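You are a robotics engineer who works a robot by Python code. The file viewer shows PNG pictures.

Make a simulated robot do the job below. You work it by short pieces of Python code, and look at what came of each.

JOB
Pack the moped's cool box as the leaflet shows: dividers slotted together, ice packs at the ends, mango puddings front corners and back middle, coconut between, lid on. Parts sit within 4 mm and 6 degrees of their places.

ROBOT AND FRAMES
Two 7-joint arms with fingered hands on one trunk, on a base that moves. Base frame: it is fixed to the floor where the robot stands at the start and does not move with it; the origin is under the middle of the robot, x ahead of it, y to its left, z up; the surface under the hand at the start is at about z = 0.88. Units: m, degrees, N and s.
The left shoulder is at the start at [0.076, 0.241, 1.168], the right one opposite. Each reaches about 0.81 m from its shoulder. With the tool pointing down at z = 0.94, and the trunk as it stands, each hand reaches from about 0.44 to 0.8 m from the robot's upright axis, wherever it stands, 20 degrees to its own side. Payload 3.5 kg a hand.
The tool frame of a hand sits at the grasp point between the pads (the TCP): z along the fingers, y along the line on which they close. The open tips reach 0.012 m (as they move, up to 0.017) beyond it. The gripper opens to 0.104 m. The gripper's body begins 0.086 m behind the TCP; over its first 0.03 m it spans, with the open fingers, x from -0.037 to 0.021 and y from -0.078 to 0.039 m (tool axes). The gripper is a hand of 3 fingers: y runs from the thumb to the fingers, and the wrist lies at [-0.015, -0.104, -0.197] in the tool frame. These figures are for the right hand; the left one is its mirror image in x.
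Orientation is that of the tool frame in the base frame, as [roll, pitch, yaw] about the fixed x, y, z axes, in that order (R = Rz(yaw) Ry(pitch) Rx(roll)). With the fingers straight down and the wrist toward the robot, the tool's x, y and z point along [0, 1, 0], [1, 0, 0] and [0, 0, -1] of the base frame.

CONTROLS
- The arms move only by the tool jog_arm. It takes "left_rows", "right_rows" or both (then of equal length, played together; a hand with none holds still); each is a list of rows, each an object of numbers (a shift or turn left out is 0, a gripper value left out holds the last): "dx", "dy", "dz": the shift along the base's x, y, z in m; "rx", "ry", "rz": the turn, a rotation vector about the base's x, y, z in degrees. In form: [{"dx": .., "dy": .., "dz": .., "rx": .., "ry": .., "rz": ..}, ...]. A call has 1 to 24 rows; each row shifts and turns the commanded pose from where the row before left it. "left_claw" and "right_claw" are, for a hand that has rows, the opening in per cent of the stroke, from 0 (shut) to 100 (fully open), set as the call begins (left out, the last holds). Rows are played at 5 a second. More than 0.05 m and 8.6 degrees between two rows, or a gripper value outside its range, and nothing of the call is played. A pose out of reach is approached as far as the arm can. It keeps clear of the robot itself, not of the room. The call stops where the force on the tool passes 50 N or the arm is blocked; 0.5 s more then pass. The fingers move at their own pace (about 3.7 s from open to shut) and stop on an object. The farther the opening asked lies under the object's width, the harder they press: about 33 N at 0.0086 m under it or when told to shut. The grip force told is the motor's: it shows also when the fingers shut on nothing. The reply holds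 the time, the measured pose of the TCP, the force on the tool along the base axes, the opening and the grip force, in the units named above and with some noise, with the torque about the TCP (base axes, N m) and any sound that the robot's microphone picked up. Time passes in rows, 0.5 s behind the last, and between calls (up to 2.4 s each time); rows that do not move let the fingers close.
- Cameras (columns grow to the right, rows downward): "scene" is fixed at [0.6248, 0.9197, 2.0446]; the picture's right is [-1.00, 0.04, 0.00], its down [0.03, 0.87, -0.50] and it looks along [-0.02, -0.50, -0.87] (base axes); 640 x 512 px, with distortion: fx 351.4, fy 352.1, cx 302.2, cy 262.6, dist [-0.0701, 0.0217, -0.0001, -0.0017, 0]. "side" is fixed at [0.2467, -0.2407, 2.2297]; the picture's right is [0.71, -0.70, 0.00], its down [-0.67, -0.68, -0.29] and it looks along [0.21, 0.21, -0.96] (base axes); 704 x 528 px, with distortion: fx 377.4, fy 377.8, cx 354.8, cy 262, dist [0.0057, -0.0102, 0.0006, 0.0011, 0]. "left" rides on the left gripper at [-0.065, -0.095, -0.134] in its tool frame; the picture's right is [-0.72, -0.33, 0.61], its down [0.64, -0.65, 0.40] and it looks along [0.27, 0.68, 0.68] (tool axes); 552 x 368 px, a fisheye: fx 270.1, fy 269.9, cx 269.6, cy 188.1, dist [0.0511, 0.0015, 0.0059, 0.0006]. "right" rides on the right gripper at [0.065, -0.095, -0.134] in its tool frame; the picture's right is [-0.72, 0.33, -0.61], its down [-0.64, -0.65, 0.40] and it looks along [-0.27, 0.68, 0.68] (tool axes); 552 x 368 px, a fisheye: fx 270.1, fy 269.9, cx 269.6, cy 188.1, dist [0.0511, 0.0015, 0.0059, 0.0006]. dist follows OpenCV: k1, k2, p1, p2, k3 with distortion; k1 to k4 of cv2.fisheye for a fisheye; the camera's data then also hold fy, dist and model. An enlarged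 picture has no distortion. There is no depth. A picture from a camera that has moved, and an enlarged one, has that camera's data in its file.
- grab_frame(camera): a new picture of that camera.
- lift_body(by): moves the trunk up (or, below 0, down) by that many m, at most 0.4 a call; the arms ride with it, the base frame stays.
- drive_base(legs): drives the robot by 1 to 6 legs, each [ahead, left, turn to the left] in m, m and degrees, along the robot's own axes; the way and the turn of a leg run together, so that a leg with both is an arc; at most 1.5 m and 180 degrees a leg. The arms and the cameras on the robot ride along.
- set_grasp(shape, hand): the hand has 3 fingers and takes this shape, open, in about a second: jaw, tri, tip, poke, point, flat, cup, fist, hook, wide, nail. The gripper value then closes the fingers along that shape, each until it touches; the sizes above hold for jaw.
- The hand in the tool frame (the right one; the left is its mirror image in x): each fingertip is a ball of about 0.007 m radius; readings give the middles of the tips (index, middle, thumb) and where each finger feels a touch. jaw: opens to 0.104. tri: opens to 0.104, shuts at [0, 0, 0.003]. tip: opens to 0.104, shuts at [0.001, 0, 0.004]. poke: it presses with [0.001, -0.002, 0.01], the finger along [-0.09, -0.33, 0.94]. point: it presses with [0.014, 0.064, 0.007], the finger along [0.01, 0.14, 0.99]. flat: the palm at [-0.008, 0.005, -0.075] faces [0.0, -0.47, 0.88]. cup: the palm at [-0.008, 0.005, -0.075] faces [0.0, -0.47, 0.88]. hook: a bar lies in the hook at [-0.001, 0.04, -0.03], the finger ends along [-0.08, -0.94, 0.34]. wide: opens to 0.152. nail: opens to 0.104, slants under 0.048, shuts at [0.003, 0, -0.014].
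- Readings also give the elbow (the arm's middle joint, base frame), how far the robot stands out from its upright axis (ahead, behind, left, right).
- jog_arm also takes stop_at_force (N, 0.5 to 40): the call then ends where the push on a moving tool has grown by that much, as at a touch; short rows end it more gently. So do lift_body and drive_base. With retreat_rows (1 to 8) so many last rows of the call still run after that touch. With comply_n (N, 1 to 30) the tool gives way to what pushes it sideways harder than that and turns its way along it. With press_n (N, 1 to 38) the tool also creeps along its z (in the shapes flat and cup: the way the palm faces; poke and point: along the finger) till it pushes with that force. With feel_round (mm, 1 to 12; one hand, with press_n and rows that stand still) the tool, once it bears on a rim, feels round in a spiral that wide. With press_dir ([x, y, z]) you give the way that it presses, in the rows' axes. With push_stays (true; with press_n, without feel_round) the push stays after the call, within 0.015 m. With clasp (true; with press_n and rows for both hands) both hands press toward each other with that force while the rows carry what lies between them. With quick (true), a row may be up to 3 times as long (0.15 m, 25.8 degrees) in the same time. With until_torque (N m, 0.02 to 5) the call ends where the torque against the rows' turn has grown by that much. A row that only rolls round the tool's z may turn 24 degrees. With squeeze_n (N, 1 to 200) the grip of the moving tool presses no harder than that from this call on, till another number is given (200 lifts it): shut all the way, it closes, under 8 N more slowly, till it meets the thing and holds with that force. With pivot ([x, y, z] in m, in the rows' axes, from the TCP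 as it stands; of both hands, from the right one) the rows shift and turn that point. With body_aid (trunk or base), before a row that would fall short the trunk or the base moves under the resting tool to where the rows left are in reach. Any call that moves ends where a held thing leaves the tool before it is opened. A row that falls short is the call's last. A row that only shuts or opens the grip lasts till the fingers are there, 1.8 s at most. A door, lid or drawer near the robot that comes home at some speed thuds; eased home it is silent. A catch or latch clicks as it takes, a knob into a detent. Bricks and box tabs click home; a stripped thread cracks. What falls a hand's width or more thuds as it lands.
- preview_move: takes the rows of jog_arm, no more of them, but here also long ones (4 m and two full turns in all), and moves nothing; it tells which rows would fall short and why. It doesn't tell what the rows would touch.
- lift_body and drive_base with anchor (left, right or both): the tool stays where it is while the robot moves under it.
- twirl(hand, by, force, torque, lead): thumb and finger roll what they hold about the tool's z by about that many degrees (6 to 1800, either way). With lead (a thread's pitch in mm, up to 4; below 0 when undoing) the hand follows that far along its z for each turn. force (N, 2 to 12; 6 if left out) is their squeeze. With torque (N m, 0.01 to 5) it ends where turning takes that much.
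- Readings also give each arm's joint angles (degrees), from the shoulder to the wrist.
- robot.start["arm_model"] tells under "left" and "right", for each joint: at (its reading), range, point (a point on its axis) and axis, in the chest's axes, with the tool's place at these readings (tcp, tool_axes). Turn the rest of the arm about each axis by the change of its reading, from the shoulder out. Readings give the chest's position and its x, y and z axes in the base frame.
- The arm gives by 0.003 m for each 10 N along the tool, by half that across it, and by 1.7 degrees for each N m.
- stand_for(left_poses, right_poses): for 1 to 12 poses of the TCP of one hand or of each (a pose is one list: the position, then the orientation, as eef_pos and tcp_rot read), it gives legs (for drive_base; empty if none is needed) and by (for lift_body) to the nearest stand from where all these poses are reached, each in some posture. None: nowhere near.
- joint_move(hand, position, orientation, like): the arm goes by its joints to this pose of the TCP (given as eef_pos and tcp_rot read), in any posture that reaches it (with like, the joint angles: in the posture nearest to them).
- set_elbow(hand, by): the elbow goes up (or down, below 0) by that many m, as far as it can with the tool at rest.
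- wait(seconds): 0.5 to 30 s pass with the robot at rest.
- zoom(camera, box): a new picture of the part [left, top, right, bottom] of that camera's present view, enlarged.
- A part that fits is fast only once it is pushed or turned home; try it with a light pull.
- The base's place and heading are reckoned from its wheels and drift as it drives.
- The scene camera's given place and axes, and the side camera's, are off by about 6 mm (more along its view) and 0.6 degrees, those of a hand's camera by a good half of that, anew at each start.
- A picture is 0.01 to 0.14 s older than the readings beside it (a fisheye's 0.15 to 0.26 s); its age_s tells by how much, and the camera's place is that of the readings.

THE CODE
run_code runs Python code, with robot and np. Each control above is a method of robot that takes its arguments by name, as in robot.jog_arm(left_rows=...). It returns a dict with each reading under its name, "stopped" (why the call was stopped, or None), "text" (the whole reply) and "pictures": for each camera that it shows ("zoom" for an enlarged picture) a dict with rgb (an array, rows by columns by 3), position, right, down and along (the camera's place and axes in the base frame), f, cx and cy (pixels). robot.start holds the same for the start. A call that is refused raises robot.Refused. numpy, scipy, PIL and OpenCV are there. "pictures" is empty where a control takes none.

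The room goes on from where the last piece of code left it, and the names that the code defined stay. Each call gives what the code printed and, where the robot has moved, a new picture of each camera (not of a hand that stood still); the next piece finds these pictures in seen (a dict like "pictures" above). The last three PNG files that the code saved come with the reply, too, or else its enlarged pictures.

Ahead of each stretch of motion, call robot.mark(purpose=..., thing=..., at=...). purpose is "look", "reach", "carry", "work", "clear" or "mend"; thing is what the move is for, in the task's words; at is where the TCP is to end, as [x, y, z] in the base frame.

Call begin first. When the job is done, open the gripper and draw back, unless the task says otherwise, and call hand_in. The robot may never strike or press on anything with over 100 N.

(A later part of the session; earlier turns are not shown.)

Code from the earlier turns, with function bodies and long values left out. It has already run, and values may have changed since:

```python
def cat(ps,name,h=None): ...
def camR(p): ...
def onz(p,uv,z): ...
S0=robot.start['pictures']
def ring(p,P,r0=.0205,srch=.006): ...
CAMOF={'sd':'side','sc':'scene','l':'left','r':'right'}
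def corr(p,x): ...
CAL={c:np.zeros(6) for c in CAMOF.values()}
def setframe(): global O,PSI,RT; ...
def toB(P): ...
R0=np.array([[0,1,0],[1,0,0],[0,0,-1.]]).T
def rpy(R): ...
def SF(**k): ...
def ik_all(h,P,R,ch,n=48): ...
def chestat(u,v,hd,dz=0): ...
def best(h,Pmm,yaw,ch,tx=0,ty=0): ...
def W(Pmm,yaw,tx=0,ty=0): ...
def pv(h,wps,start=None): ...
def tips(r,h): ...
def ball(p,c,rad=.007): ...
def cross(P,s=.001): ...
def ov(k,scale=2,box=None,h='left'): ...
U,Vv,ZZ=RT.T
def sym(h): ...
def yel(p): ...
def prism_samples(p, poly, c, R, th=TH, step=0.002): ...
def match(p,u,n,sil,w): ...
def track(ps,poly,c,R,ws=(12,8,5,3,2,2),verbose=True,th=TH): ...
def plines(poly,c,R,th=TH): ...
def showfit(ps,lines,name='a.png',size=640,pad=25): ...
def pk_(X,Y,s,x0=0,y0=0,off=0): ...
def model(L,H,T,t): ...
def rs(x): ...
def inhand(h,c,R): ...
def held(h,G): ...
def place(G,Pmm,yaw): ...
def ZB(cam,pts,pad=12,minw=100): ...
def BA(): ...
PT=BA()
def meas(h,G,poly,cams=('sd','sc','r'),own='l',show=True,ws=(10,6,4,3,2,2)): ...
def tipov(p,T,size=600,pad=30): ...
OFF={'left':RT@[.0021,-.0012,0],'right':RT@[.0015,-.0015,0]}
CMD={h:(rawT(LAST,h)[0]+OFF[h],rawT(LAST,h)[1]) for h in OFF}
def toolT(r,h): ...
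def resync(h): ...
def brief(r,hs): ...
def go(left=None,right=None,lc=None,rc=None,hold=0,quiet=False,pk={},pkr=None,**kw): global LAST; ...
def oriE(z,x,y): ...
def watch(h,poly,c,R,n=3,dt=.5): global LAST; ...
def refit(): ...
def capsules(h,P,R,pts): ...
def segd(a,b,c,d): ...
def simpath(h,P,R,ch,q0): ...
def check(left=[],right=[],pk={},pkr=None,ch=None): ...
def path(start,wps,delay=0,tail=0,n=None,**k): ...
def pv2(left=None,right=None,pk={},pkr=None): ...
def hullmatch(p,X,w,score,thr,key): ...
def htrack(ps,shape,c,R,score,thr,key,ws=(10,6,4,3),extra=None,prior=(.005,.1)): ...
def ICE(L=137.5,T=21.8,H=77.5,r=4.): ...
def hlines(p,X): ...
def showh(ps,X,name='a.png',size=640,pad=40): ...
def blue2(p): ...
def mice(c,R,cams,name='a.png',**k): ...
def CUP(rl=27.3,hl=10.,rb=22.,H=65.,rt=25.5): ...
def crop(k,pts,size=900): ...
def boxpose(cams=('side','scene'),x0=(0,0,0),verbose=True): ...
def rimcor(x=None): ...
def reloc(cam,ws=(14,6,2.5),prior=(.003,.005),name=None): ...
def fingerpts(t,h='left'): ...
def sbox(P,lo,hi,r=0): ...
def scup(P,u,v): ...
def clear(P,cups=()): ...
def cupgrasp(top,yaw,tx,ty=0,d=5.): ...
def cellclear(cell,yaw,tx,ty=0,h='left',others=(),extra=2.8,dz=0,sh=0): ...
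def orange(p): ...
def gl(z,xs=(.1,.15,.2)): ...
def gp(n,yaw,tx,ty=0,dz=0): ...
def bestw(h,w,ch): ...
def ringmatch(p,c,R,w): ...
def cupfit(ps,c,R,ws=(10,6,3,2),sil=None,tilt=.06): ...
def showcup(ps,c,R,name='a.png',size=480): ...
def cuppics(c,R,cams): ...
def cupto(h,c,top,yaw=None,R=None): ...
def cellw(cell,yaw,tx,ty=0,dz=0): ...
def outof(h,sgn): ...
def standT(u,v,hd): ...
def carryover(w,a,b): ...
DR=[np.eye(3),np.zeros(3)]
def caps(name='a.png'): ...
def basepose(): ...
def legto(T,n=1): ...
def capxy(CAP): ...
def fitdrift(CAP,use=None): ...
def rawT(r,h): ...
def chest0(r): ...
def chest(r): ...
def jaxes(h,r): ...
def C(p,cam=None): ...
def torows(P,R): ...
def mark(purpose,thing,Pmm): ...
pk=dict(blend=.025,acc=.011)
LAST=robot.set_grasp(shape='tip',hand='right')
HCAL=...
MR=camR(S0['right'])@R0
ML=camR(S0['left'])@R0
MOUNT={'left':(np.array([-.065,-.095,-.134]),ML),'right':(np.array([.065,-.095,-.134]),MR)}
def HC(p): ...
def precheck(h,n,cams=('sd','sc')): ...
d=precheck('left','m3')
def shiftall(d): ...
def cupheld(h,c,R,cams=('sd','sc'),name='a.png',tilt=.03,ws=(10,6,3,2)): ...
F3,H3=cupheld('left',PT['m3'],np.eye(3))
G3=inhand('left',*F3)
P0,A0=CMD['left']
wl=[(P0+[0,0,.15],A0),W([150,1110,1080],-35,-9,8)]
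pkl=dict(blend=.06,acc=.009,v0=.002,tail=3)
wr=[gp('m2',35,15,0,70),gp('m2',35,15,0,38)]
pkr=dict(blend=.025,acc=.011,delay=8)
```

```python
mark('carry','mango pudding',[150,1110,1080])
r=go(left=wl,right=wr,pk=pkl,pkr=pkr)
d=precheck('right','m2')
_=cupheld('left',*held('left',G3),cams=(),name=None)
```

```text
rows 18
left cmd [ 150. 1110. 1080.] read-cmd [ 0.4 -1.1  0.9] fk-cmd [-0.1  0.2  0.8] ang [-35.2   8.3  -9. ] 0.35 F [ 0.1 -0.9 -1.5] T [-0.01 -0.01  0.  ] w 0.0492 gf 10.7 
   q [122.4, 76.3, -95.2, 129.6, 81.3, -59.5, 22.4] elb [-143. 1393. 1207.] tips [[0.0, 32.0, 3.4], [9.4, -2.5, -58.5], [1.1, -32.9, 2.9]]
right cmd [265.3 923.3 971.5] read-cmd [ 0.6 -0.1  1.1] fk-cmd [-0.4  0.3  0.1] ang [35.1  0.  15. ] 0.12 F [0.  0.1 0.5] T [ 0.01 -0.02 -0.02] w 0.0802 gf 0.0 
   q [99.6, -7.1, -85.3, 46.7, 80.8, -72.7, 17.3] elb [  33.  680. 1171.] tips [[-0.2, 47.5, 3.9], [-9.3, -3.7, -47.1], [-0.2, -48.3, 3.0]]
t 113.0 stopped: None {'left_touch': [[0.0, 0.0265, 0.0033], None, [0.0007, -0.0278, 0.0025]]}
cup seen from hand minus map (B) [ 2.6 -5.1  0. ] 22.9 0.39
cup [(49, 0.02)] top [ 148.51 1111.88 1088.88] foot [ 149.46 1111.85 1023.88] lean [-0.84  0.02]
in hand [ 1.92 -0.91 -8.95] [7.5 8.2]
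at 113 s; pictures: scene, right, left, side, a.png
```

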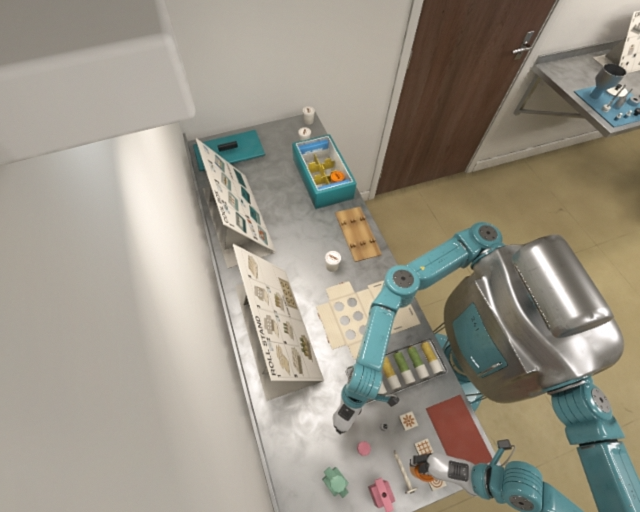

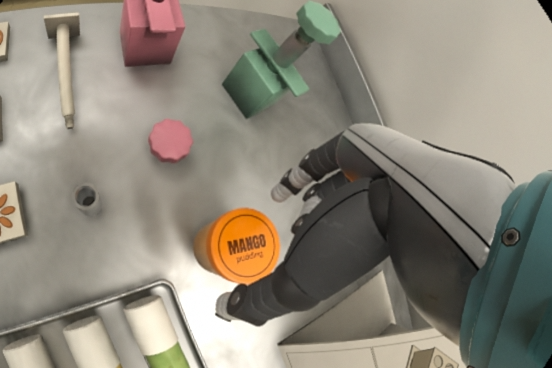

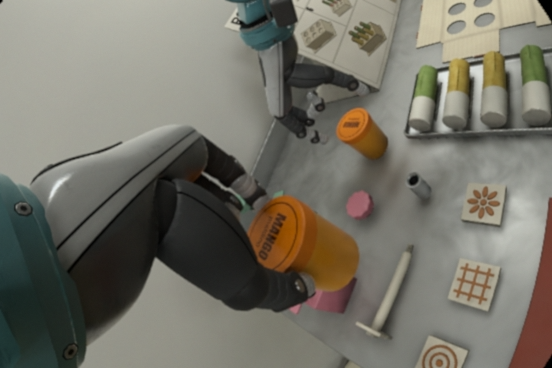

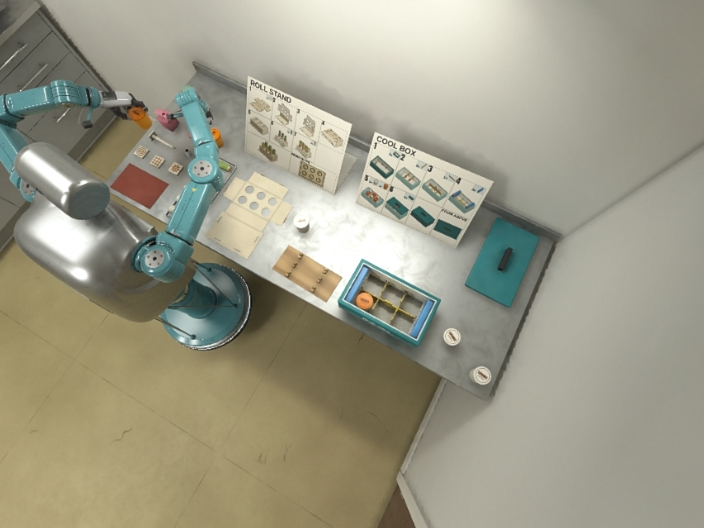

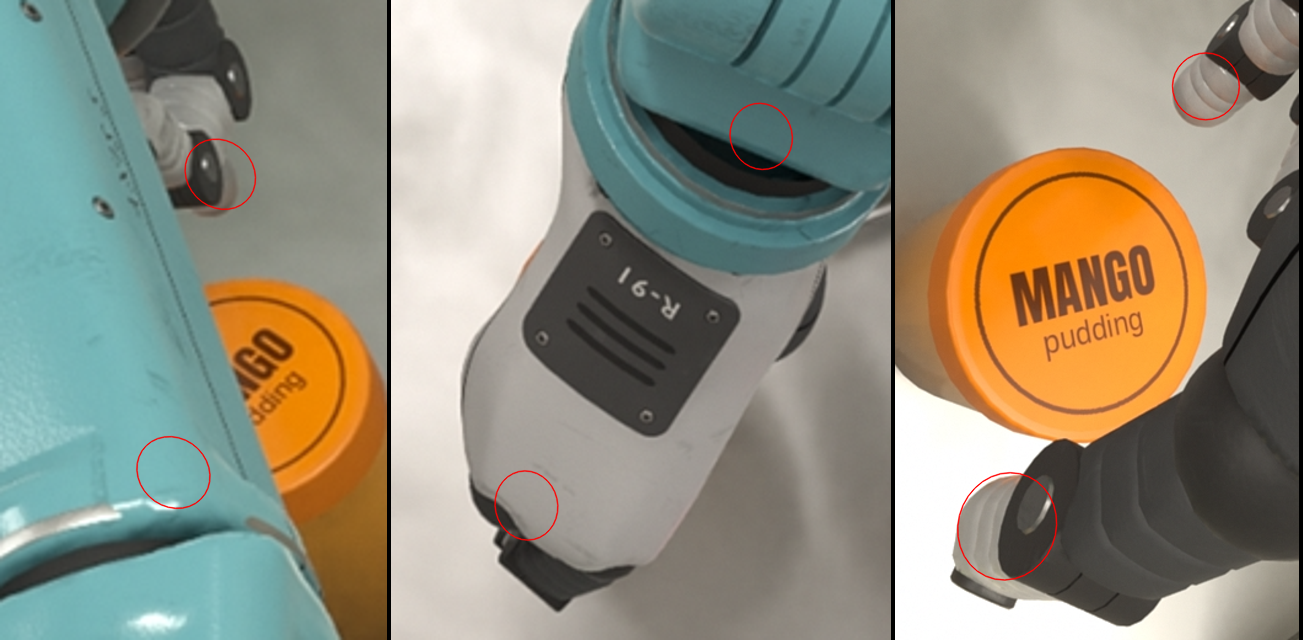

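```python
X=CUP()+PT['m2'];ch_,_=cupfit([HC(ZB('right',X[::9],pad=25,minw=60))],PT['m2']+d,np.eye(3),tilt=.002);d=ch_-PT['m2'];print(d@RT*1000)
d=d*[1,1,.4]
def shift1(h,d): OFF[h]=OFF[h]-d;CMD[h]=(CMD[h][0]-d,CMD[h][1])
OFF0={h:OFF[h].copy() for h in OFF}
shift1('right',d)
mark('reach','mango pudding',toB(gp('m2',35,15)[0])*1000)
r=go(right=[gp('m2',35,15,0,22),gp('m2',35,15,0,-1)],pk=dict(acc=.008,blend=.008),quiet=True)
r=go(right=[],rc=0,hold=2,squeeze_n=11)
F2,H2=cupheld('right',PT['m2'],np.eye(3),cams=('sd','l'))
```

```text
cup [(72, 0.02)] top [266.12 918.06 946.93] foot [266.08 918.06 881.93] lean [ 0.04 -0.01]
[ 1.4848 -4.8112  2.2787]
rows 2
right cmd [265.3 923.3 932.5] read-cmd [-0.3  0.6  1.3] fk-cmd [-0.6  1.5  0.6] ang [35.1  0.  14.9] 0.15 F [ 0.  -0.1 -0.1] T [ 0.02 -0.07  0.03] w 0.0505 gf 10.8 
   q [96.7, -6.2, -88.8, 47.5, 80.8, -68.3, 17.8] elb [  32.  675. 1156.] tips [[-0.4, 30.9, 3.7], [-9.4, -3.9, -53.9], [0.3, -36.6, 2.8]]
t 116.5 stopped: None {'left_touch': [[-0.0003, 0.0273, 0.0036], None, [0.0002, -0.0276, 0.0031]], 'right_touch': [[0.0009, 0.026, 0.0052], None, [-0.0002, -0.0308, -0.0005]]}
cup [(42, 0.06)] top [262.61 921.24 946.8 ] foot [261.61 920.59 881.81] lean [0.88 0.57]
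cup [(13, 1.04), (72, 0.24)] top [263.56 919.99 947.77] foot [262.33 919.86 882.79] lean [1.09 0.11]
in hand [ -0.17  -7.02 -12.9 ] [ -0.  -13.8]
at 116 s; pictures: scene, right, side, a.png
```

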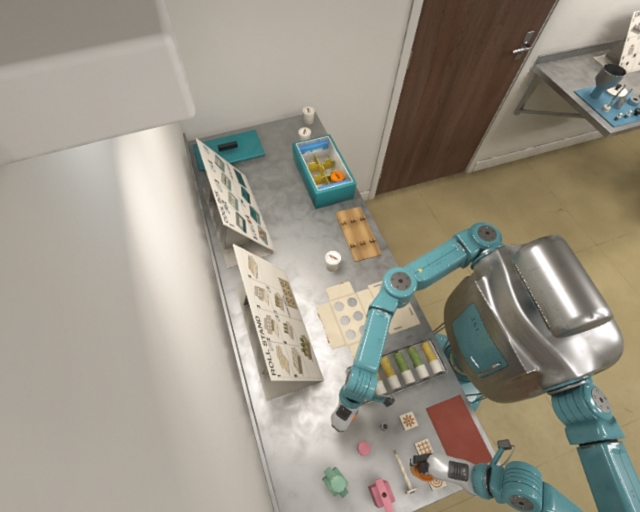

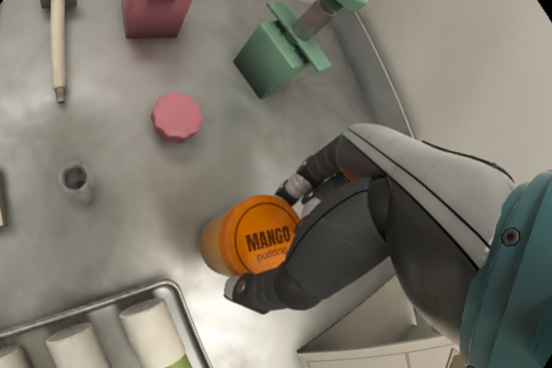

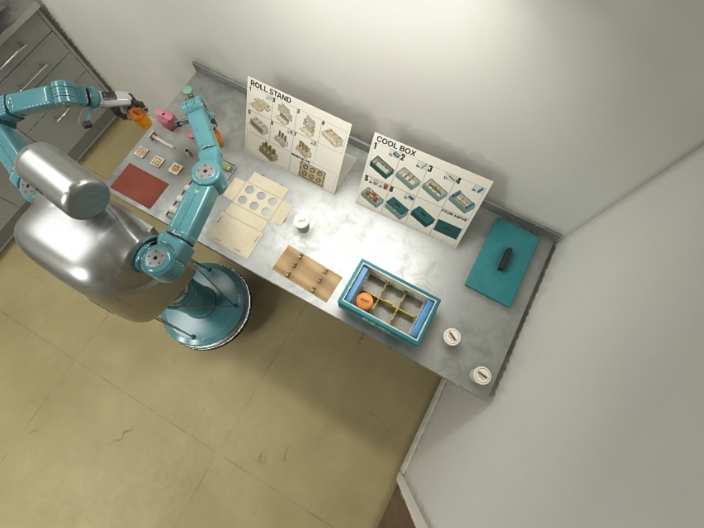

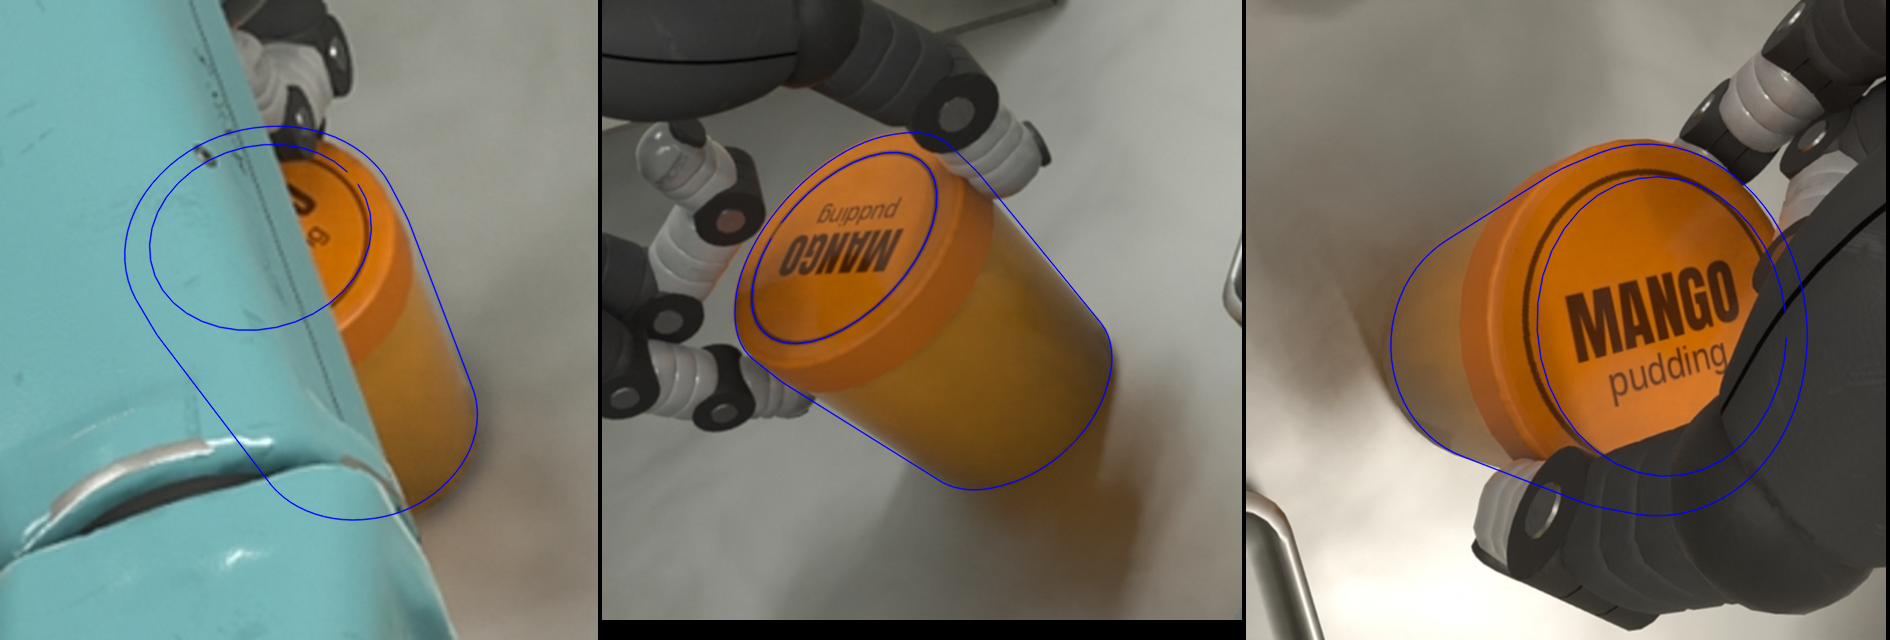

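```python
G2=inhand('right',H2[0]-[0,0,.0015],H2[1])
ST3=standT(-436,262,-14.5);now=basepose();print(toB(now[0]))
wt=carryover(cellw('FR',51,15,0,112),ST3,now);print(toB(wt[0])*1000)
P0,A0=CMD['right'];wr=[(P0+[0,0,.1]-U*.01,A0),wt];pk=dict(blend=.05,acc=.009,v0=.002)
pv2(None,wr,pk)
mark('carry','mango pudding',[-36.7,-73.4,947])
r=go(right=wr,pk=pk)
_=cupheld('right',*held('right',G2),cams=(),name=None)
e=carryover((DR[0]@np.array(LAST['right_elbow'])+DR[1],np.eye(3)),now,ST3)[0];print('elbow at the next stand',toB(e))
```

```text
[-0.3281  0.8715  0.    ]
[ 136.0345  633.8423 1059.3679]
14 ['every row is in reach']
rows 14
right cmd [ 136.   633.8 1059.4] read-cmd [0.8 1.4 0.9] fk-cmd [-0.3  1.3  1. ] ang [63.8 -0.2 14.7] 0.36 F [-0.4 -0.7 -1.6] T [-0.    0.03  0.  ] w 0.0497 gf 10.9 
   q [101.9, 52.8, -72.7, 103.1, 101.6, -86.9, -13.5] elb [ -68.  395. 1185.] tips [[-0.4, 30.9, 3.7], [-8.6, -3.1, -57.8], [-0.7, -35.6, 3.2]]
t 119.7 stopped: None {'left_touch': [[0.0005, 0.027, 0.0036], None, [0.0005, -0.0277, 0.0027]], 'right_touch': [[0.0002, 0.0274, 0.0051], None, [-0.0014, -0.0298, -0.0003]]}
cup [(42, 0.04)] top [ 135.07  631.09 1073.6 ] foot [ 134.61  628.77 1008.65] lean [0.41 2.05]
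in hand [ -0.35  -6.48 -13.  ] [  0.5 -12.9]
elbow at the next stand [-0.2812 -0.2601  1.1846]
at 120 s; pictures: scene, right, side, 614_zoom.png
```

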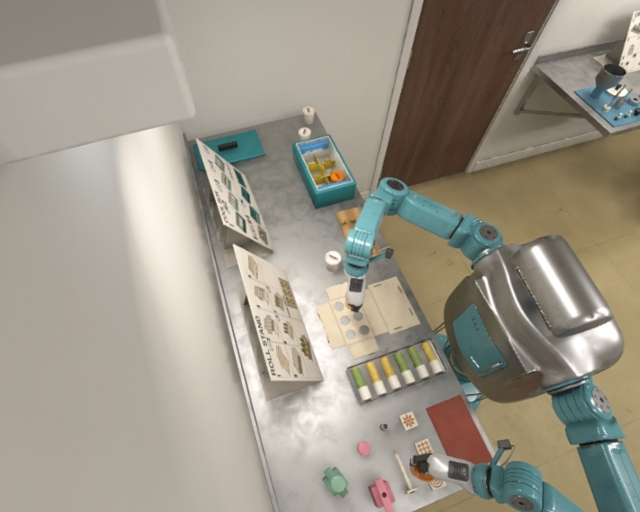

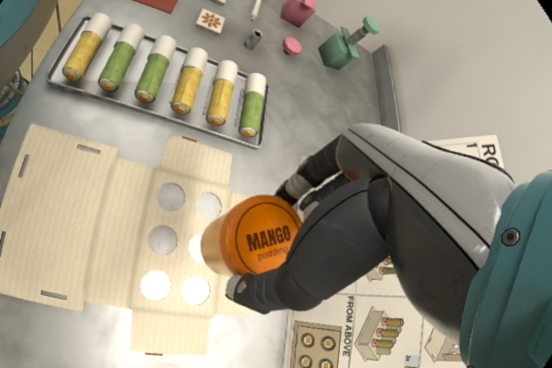

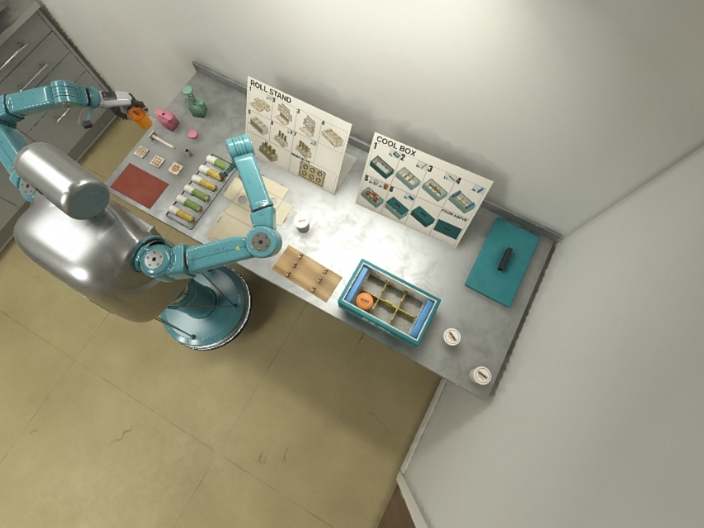

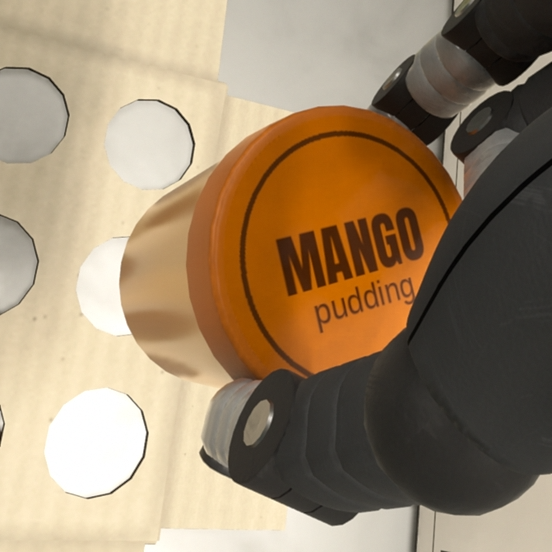

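```python
legs=legto(ST3);print(legs)
r=robot.drive_base(legs=legs);LAST=r
print(r['stopped'],r['time_s'],r['robot x, y, heading'],toB(basepose()[0]))
CAP2=caps('b.png');fitdrift(CAP2)
for h in CMD: OFF[h]=OFF0[h].copy();resync(h)
brief(LAST,['left','right']);print(toB(basepose()[0]))
_=cupheld('left',*held('left',G3),cams=('sd','sc'),name='c.png')
F2,H2=cupheld('right',*held('right',G2))
```

```text
[[-0.02108393781297431, -0.6199516469539506, -12.818276491931513]]
None 123.0 [0.0002, -0.0246, 0.9] [-0.4465  0.2602  0.    ]
left 1 [ 5.3 -1.8 -5.2] 0.8
left 3 [  3.5   1.2 -11.3] 0.3
right 1 [ 13.1  -6.9 -15.5] 14.4
right 3 [ 18.9  -2.2 -11.1] 0.9
drift [ 8.1 -0.2  0. ] 0.91 [ 0.2 -0.2 -0.3  1.1  0.5 -0.2 -0.4 -0.6]
left cmd [  77.4  389.  1081.3] read-cmd [0. 0. 0.] fk-cmd [ 0.8 -2.2 -0.2] ang [-47.9   8.3  -8.8] 0.0 F [-0.3  0.4 -1.2] T [ 0.04 -0.    0.06] w 0.0491 gf 10.8 
   q [122.3, 76.2, -95.2, 129.6, 81.2, -59.5, 22.5] elb [-144.  726. 1204.] tips [[-1.1, 31.4, 3.4], [9.4, -2.5, -58.5], [-0.9, -33.2, 3.0]]
right cmd [ -40.6  -77.8 1059.7] read-cmd [0. 0. 0.] fk-cmd [ 0.5 -0.9  0.4] ang [50.8 -0.1 14.7] 0.0 F [-0.2  0.5 -1.4] T [-0.03 -0.    0.  ] w 0.0497 gf 10.5 
   q [101.9, 52.9, -72.8, 103.2, 101.6, -86.9, -13.4] elb [-307. -259. 1188.] tips [[-0.4, 30.9, 3.7], [-8.6, -3.1, -57.8], [-0.7, -35.6, 3.2]]
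t 123.0 stopped: None {'left_touch': [[-0.0003, 0.0269, 0.0025], None, [-0.0007, -0.0282, 0.003]], 'right_touch': [[-0.0004, 0.0264, 0.0053], None, [-0.0008, -0.0308, 0.0004]]}
[-0.4471  0.259   0.    ]
cup [(49, 0.08)] top [  75.87  390.72 1089.94] foot [  76.3   390.31 1024.94] lean [-0.38  0.36]
cup [(36, 0.09), (50, 0.02)] top [  75.49  386.33 1088.29] foot [  76.39  385.34 1023.3 ] lean [-0.79  0.87]
in hand [ 1.25 -0.94 -8.8 ] [8.2 8.2]
cup [(43, 0.11)] top [ -42.21  -80.36 1073.96] foot [ -42.76  -82.39 1008.99] lean [0.48 1.79]
cup [(32, 0.02), (32, 0.01)] top [ -42.79  -80.31 1071.66] foot [ -43.32  -82.16 1006.69] lean [0.47 1.63]
in hand [ -0.37  -6.49 -13.04] [  0.7 -12.9]
at 123 s; pictures: scene, right, left, side, b.png, c.png, a.png
```

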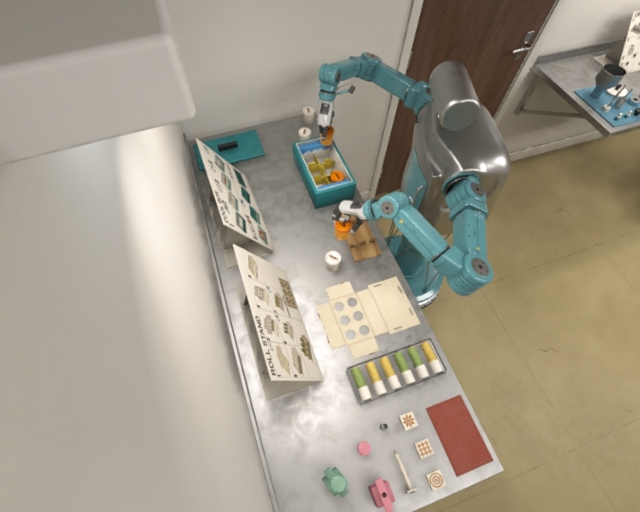

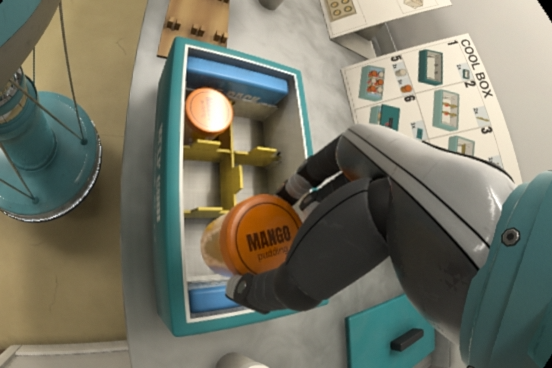

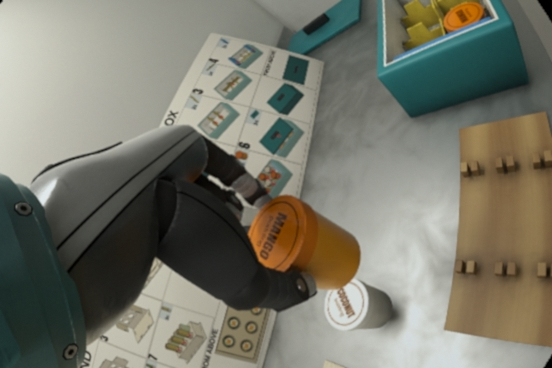

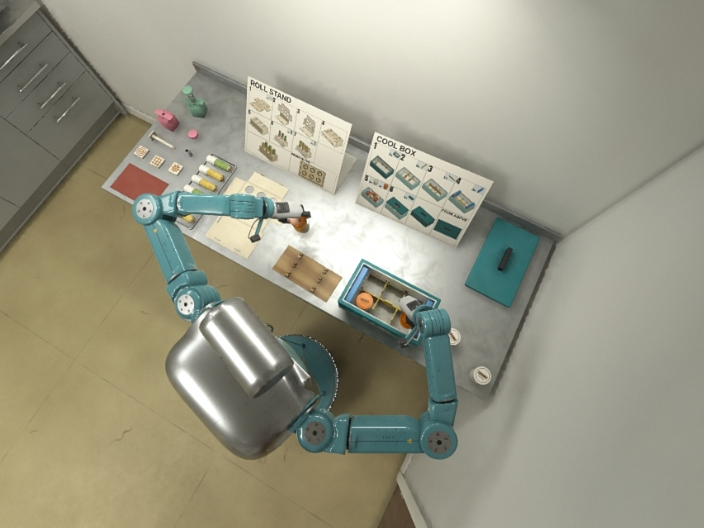

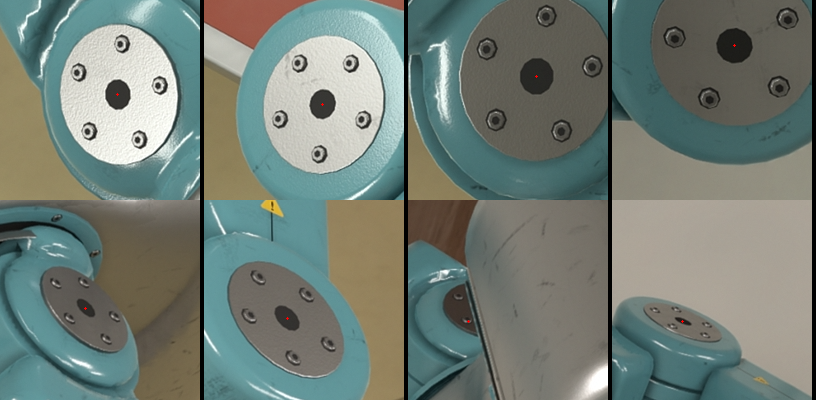

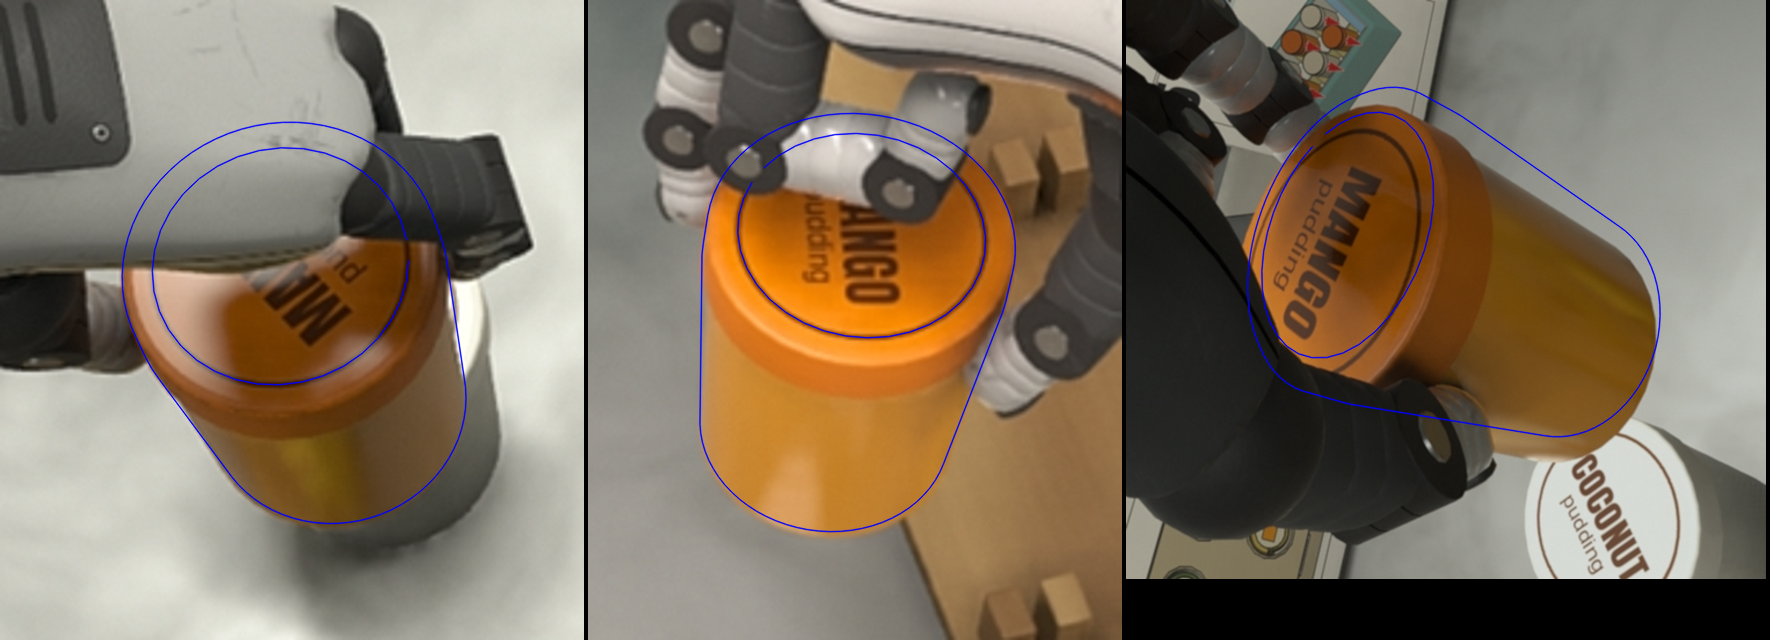

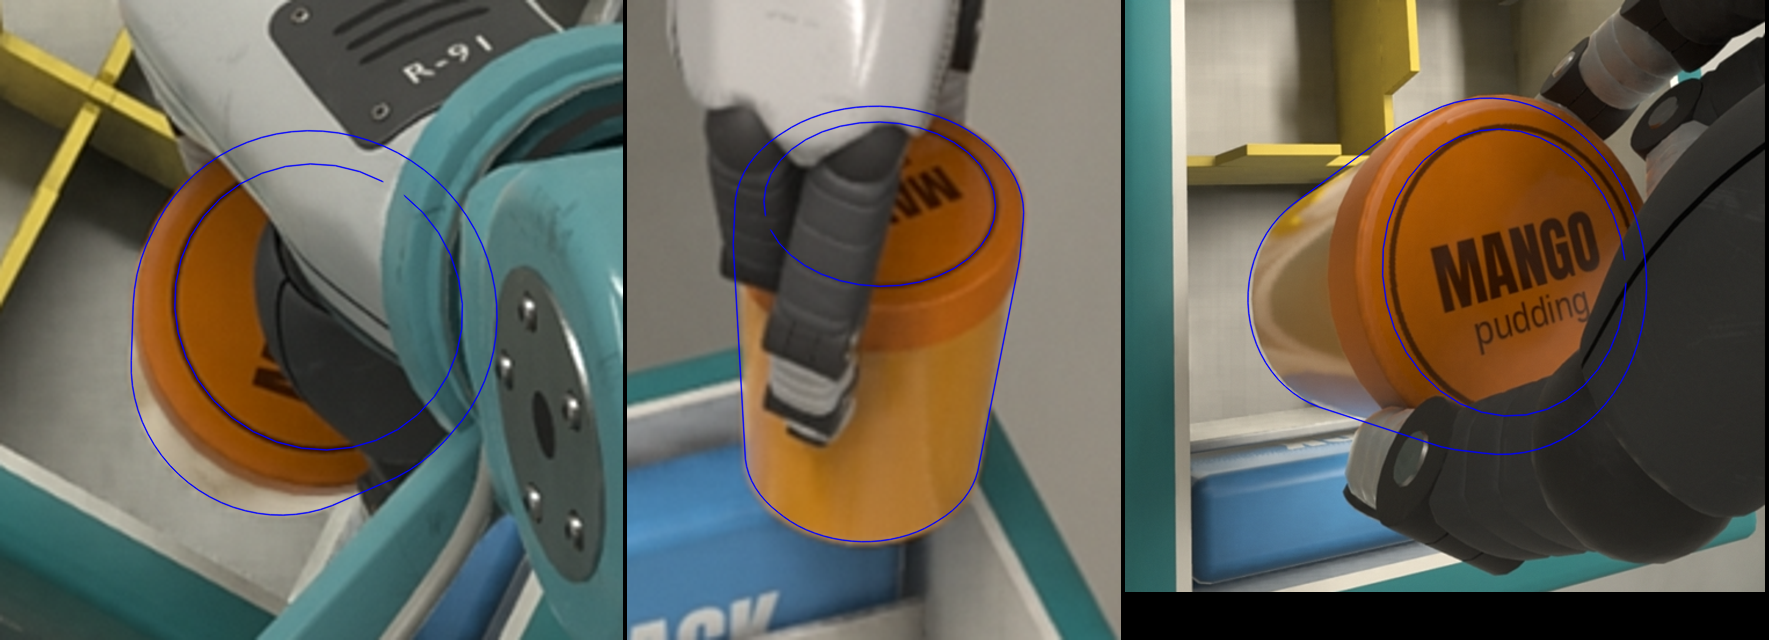

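```python
c,R=F2;G2=inhand('right',c,R)
r=go(right=[cupto('right',c,[-35.5,-72,1050],51,R),cupto('right',c,[-35.5,-72,1005],51,R)],pk=dict(blend=.01,acc=.009),quiet=True)
F2,H2=cupheld('right',*held('right',G2),name=None)
c,R=F2;G2=inhand('right',c,R);assert np.linalg.norm(toB(c)*1000-[-35.5,-72,1005])<4
r=go(right=[cupto('right',c,[-35.3,-72,985]),cupto('right',c,[-36,-72.7,958.6])],pk=dict(acc=.004,vmax=.006,blend=.005,vend=.0015),stop_at_force=3)
F2,H2=cupheld('right',*held('right',G2))
```

```text
cup [(43, 0.13)] top [ -34.98  -72.11 1007.36] foot [-35.05 -72.29 942.36] lean [0.06 0.16]
cup [(31, 0.09), (31, 0.03)] top [ -34.77  -71.11 1005.38] foot [-34.21 -71.48 940.38] lean [-0.49  0.33]
in hand [ -0.33  -6.53 -13.09] [  0.6 -12.9]
rows 9
right cmd [-34.4 -70.8 946.4] read-cmd [2.3 1.2 1. ] fk-cmd [0.6 0.  2. ] ang [50.9  0.4 13.1] 0.18 F [-0.5 -0.1 -0.9] T [-0.03  0.03  0.01] w 0.0497 gf 10.9 
   q [87.9, 54.6, -76.4, 106.2, 91.7, -73.2, -15.6] elb [-315. -262. 1136.] tips [[-0.4, 30.9, 3.7], [-8.6, -3.1, -57.8], [-0.7, -35.6, 3.2]]
t 126.6 stopped: None {'left_touch': [[-0.0004, 0.0259, 0.0028], None, [-0.0003, -0.0283, 0.0027]], 'right_touch': [[0.0001, 0.0276, 0.005], None, [-0.0012, -0.031, -0.0003]]}
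cup [(43, 0.13)] top [-36.16 -73.7  960.5 ] foot [-36.16 -73.85 895.5 ] lean [0.01 0.13]
cup [(30, 0.03), (31, 0.02)] top [-35.45 -72.12 958.88] foot [-34.96 -72.81 893.89] lean [-0.43  0.6 ]
in hand [ -0.38  -6.47 -13.02] [  0.6 -12.9]
at 127 s; pictures: scene, right, side, a.png
```

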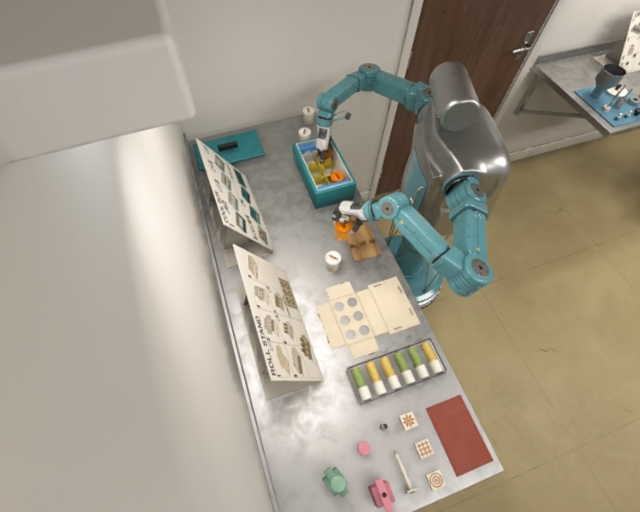

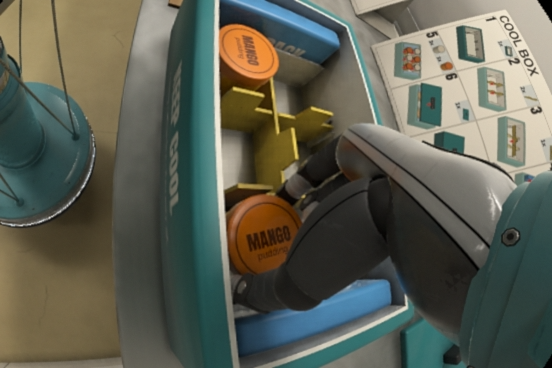

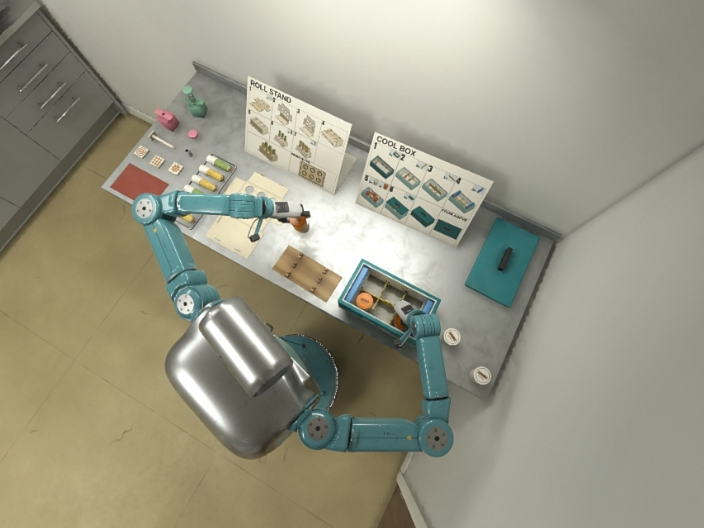

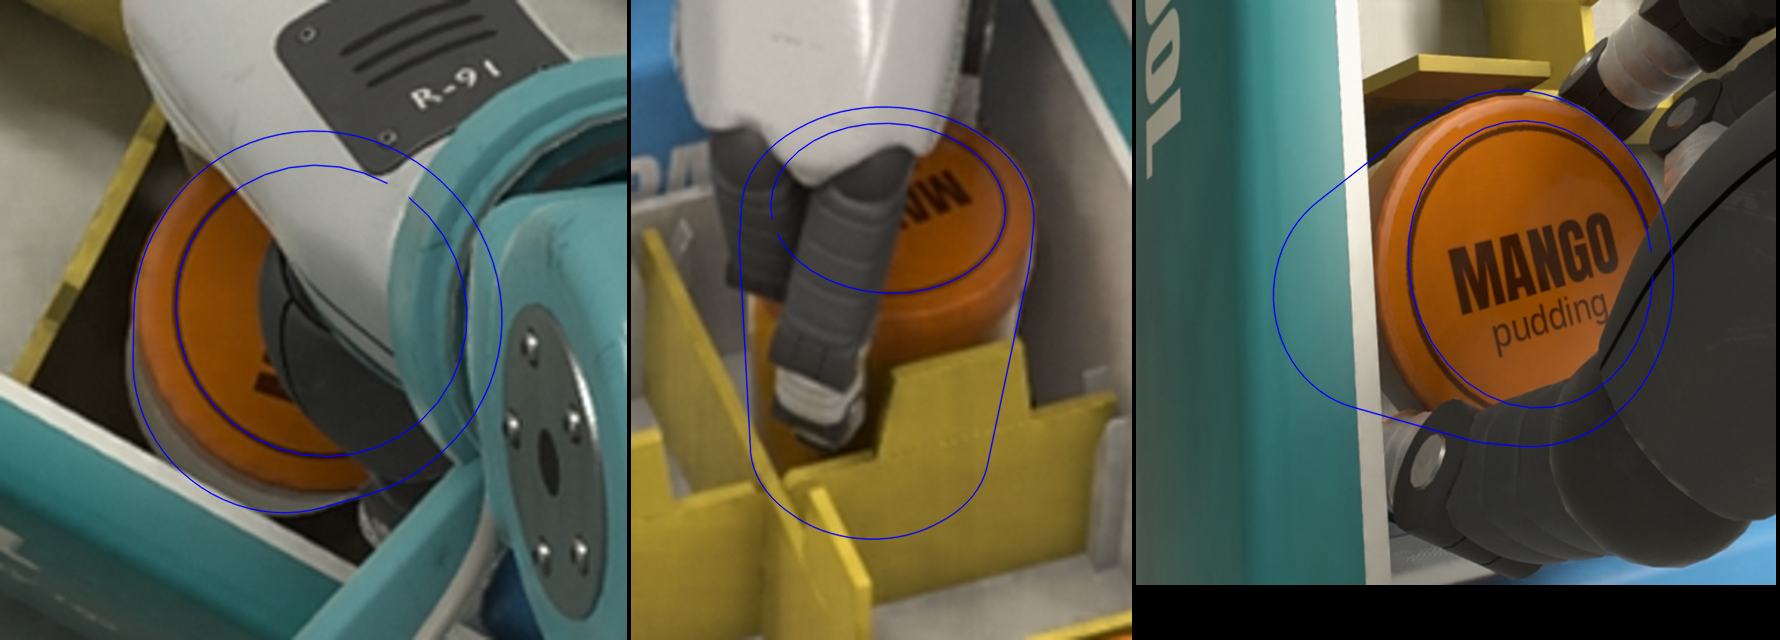

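```python
import inspect
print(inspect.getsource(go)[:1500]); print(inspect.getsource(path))
from PIL import Image
a=robot.grab_frame(camera='scene')['pictures']['scene']['rgb'];b=robot.grab_frame(camera='side')['pictures']['side']['rgb']
Image.fromarray(a).resize((1280,1024)).save('a.png');Image.fromarray(b).resize((1408,1056)).save('b.png')
for k in('c1','c2','c3','m2','m3'): print(k,(toB(PT[k])*1000).round(1))
print(basepose())
```

```text
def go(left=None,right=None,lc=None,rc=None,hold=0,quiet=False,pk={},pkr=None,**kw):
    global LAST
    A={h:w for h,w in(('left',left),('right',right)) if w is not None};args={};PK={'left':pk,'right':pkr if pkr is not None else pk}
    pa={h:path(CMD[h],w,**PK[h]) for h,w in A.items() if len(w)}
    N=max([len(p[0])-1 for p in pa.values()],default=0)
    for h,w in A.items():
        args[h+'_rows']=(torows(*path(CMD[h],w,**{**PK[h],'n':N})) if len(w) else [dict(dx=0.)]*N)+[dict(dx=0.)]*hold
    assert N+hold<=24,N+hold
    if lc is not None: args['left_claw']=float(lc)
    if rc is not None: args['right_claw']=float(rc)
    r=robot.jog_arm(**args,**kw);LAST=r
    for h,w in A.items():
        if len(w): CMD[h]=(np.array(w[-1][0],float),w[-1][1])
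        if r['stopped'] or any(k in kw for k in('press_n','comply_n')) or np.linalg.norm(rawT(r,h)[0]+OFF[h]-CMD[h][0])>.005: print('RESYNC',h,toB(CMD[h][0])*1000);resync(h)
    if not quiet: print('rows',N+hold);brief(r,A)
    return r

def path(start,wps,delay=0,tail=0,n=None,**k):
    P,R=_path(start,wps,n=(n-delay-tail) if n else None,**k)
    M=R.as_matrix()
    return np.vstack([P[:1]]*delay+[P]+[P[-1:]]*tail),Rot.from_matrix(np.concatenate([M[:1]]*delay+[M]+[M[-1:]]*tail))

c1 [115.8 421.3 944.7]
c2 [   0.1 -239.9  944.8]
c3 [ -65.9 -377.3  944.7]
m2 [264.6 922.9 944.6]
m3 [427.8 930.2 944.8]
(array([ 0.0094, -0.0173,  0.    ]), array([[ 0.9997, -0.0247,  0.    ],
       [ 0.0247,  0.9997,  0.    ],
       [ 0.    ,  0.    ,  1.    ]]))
at 127 s; pictures: a.png, b.png
```

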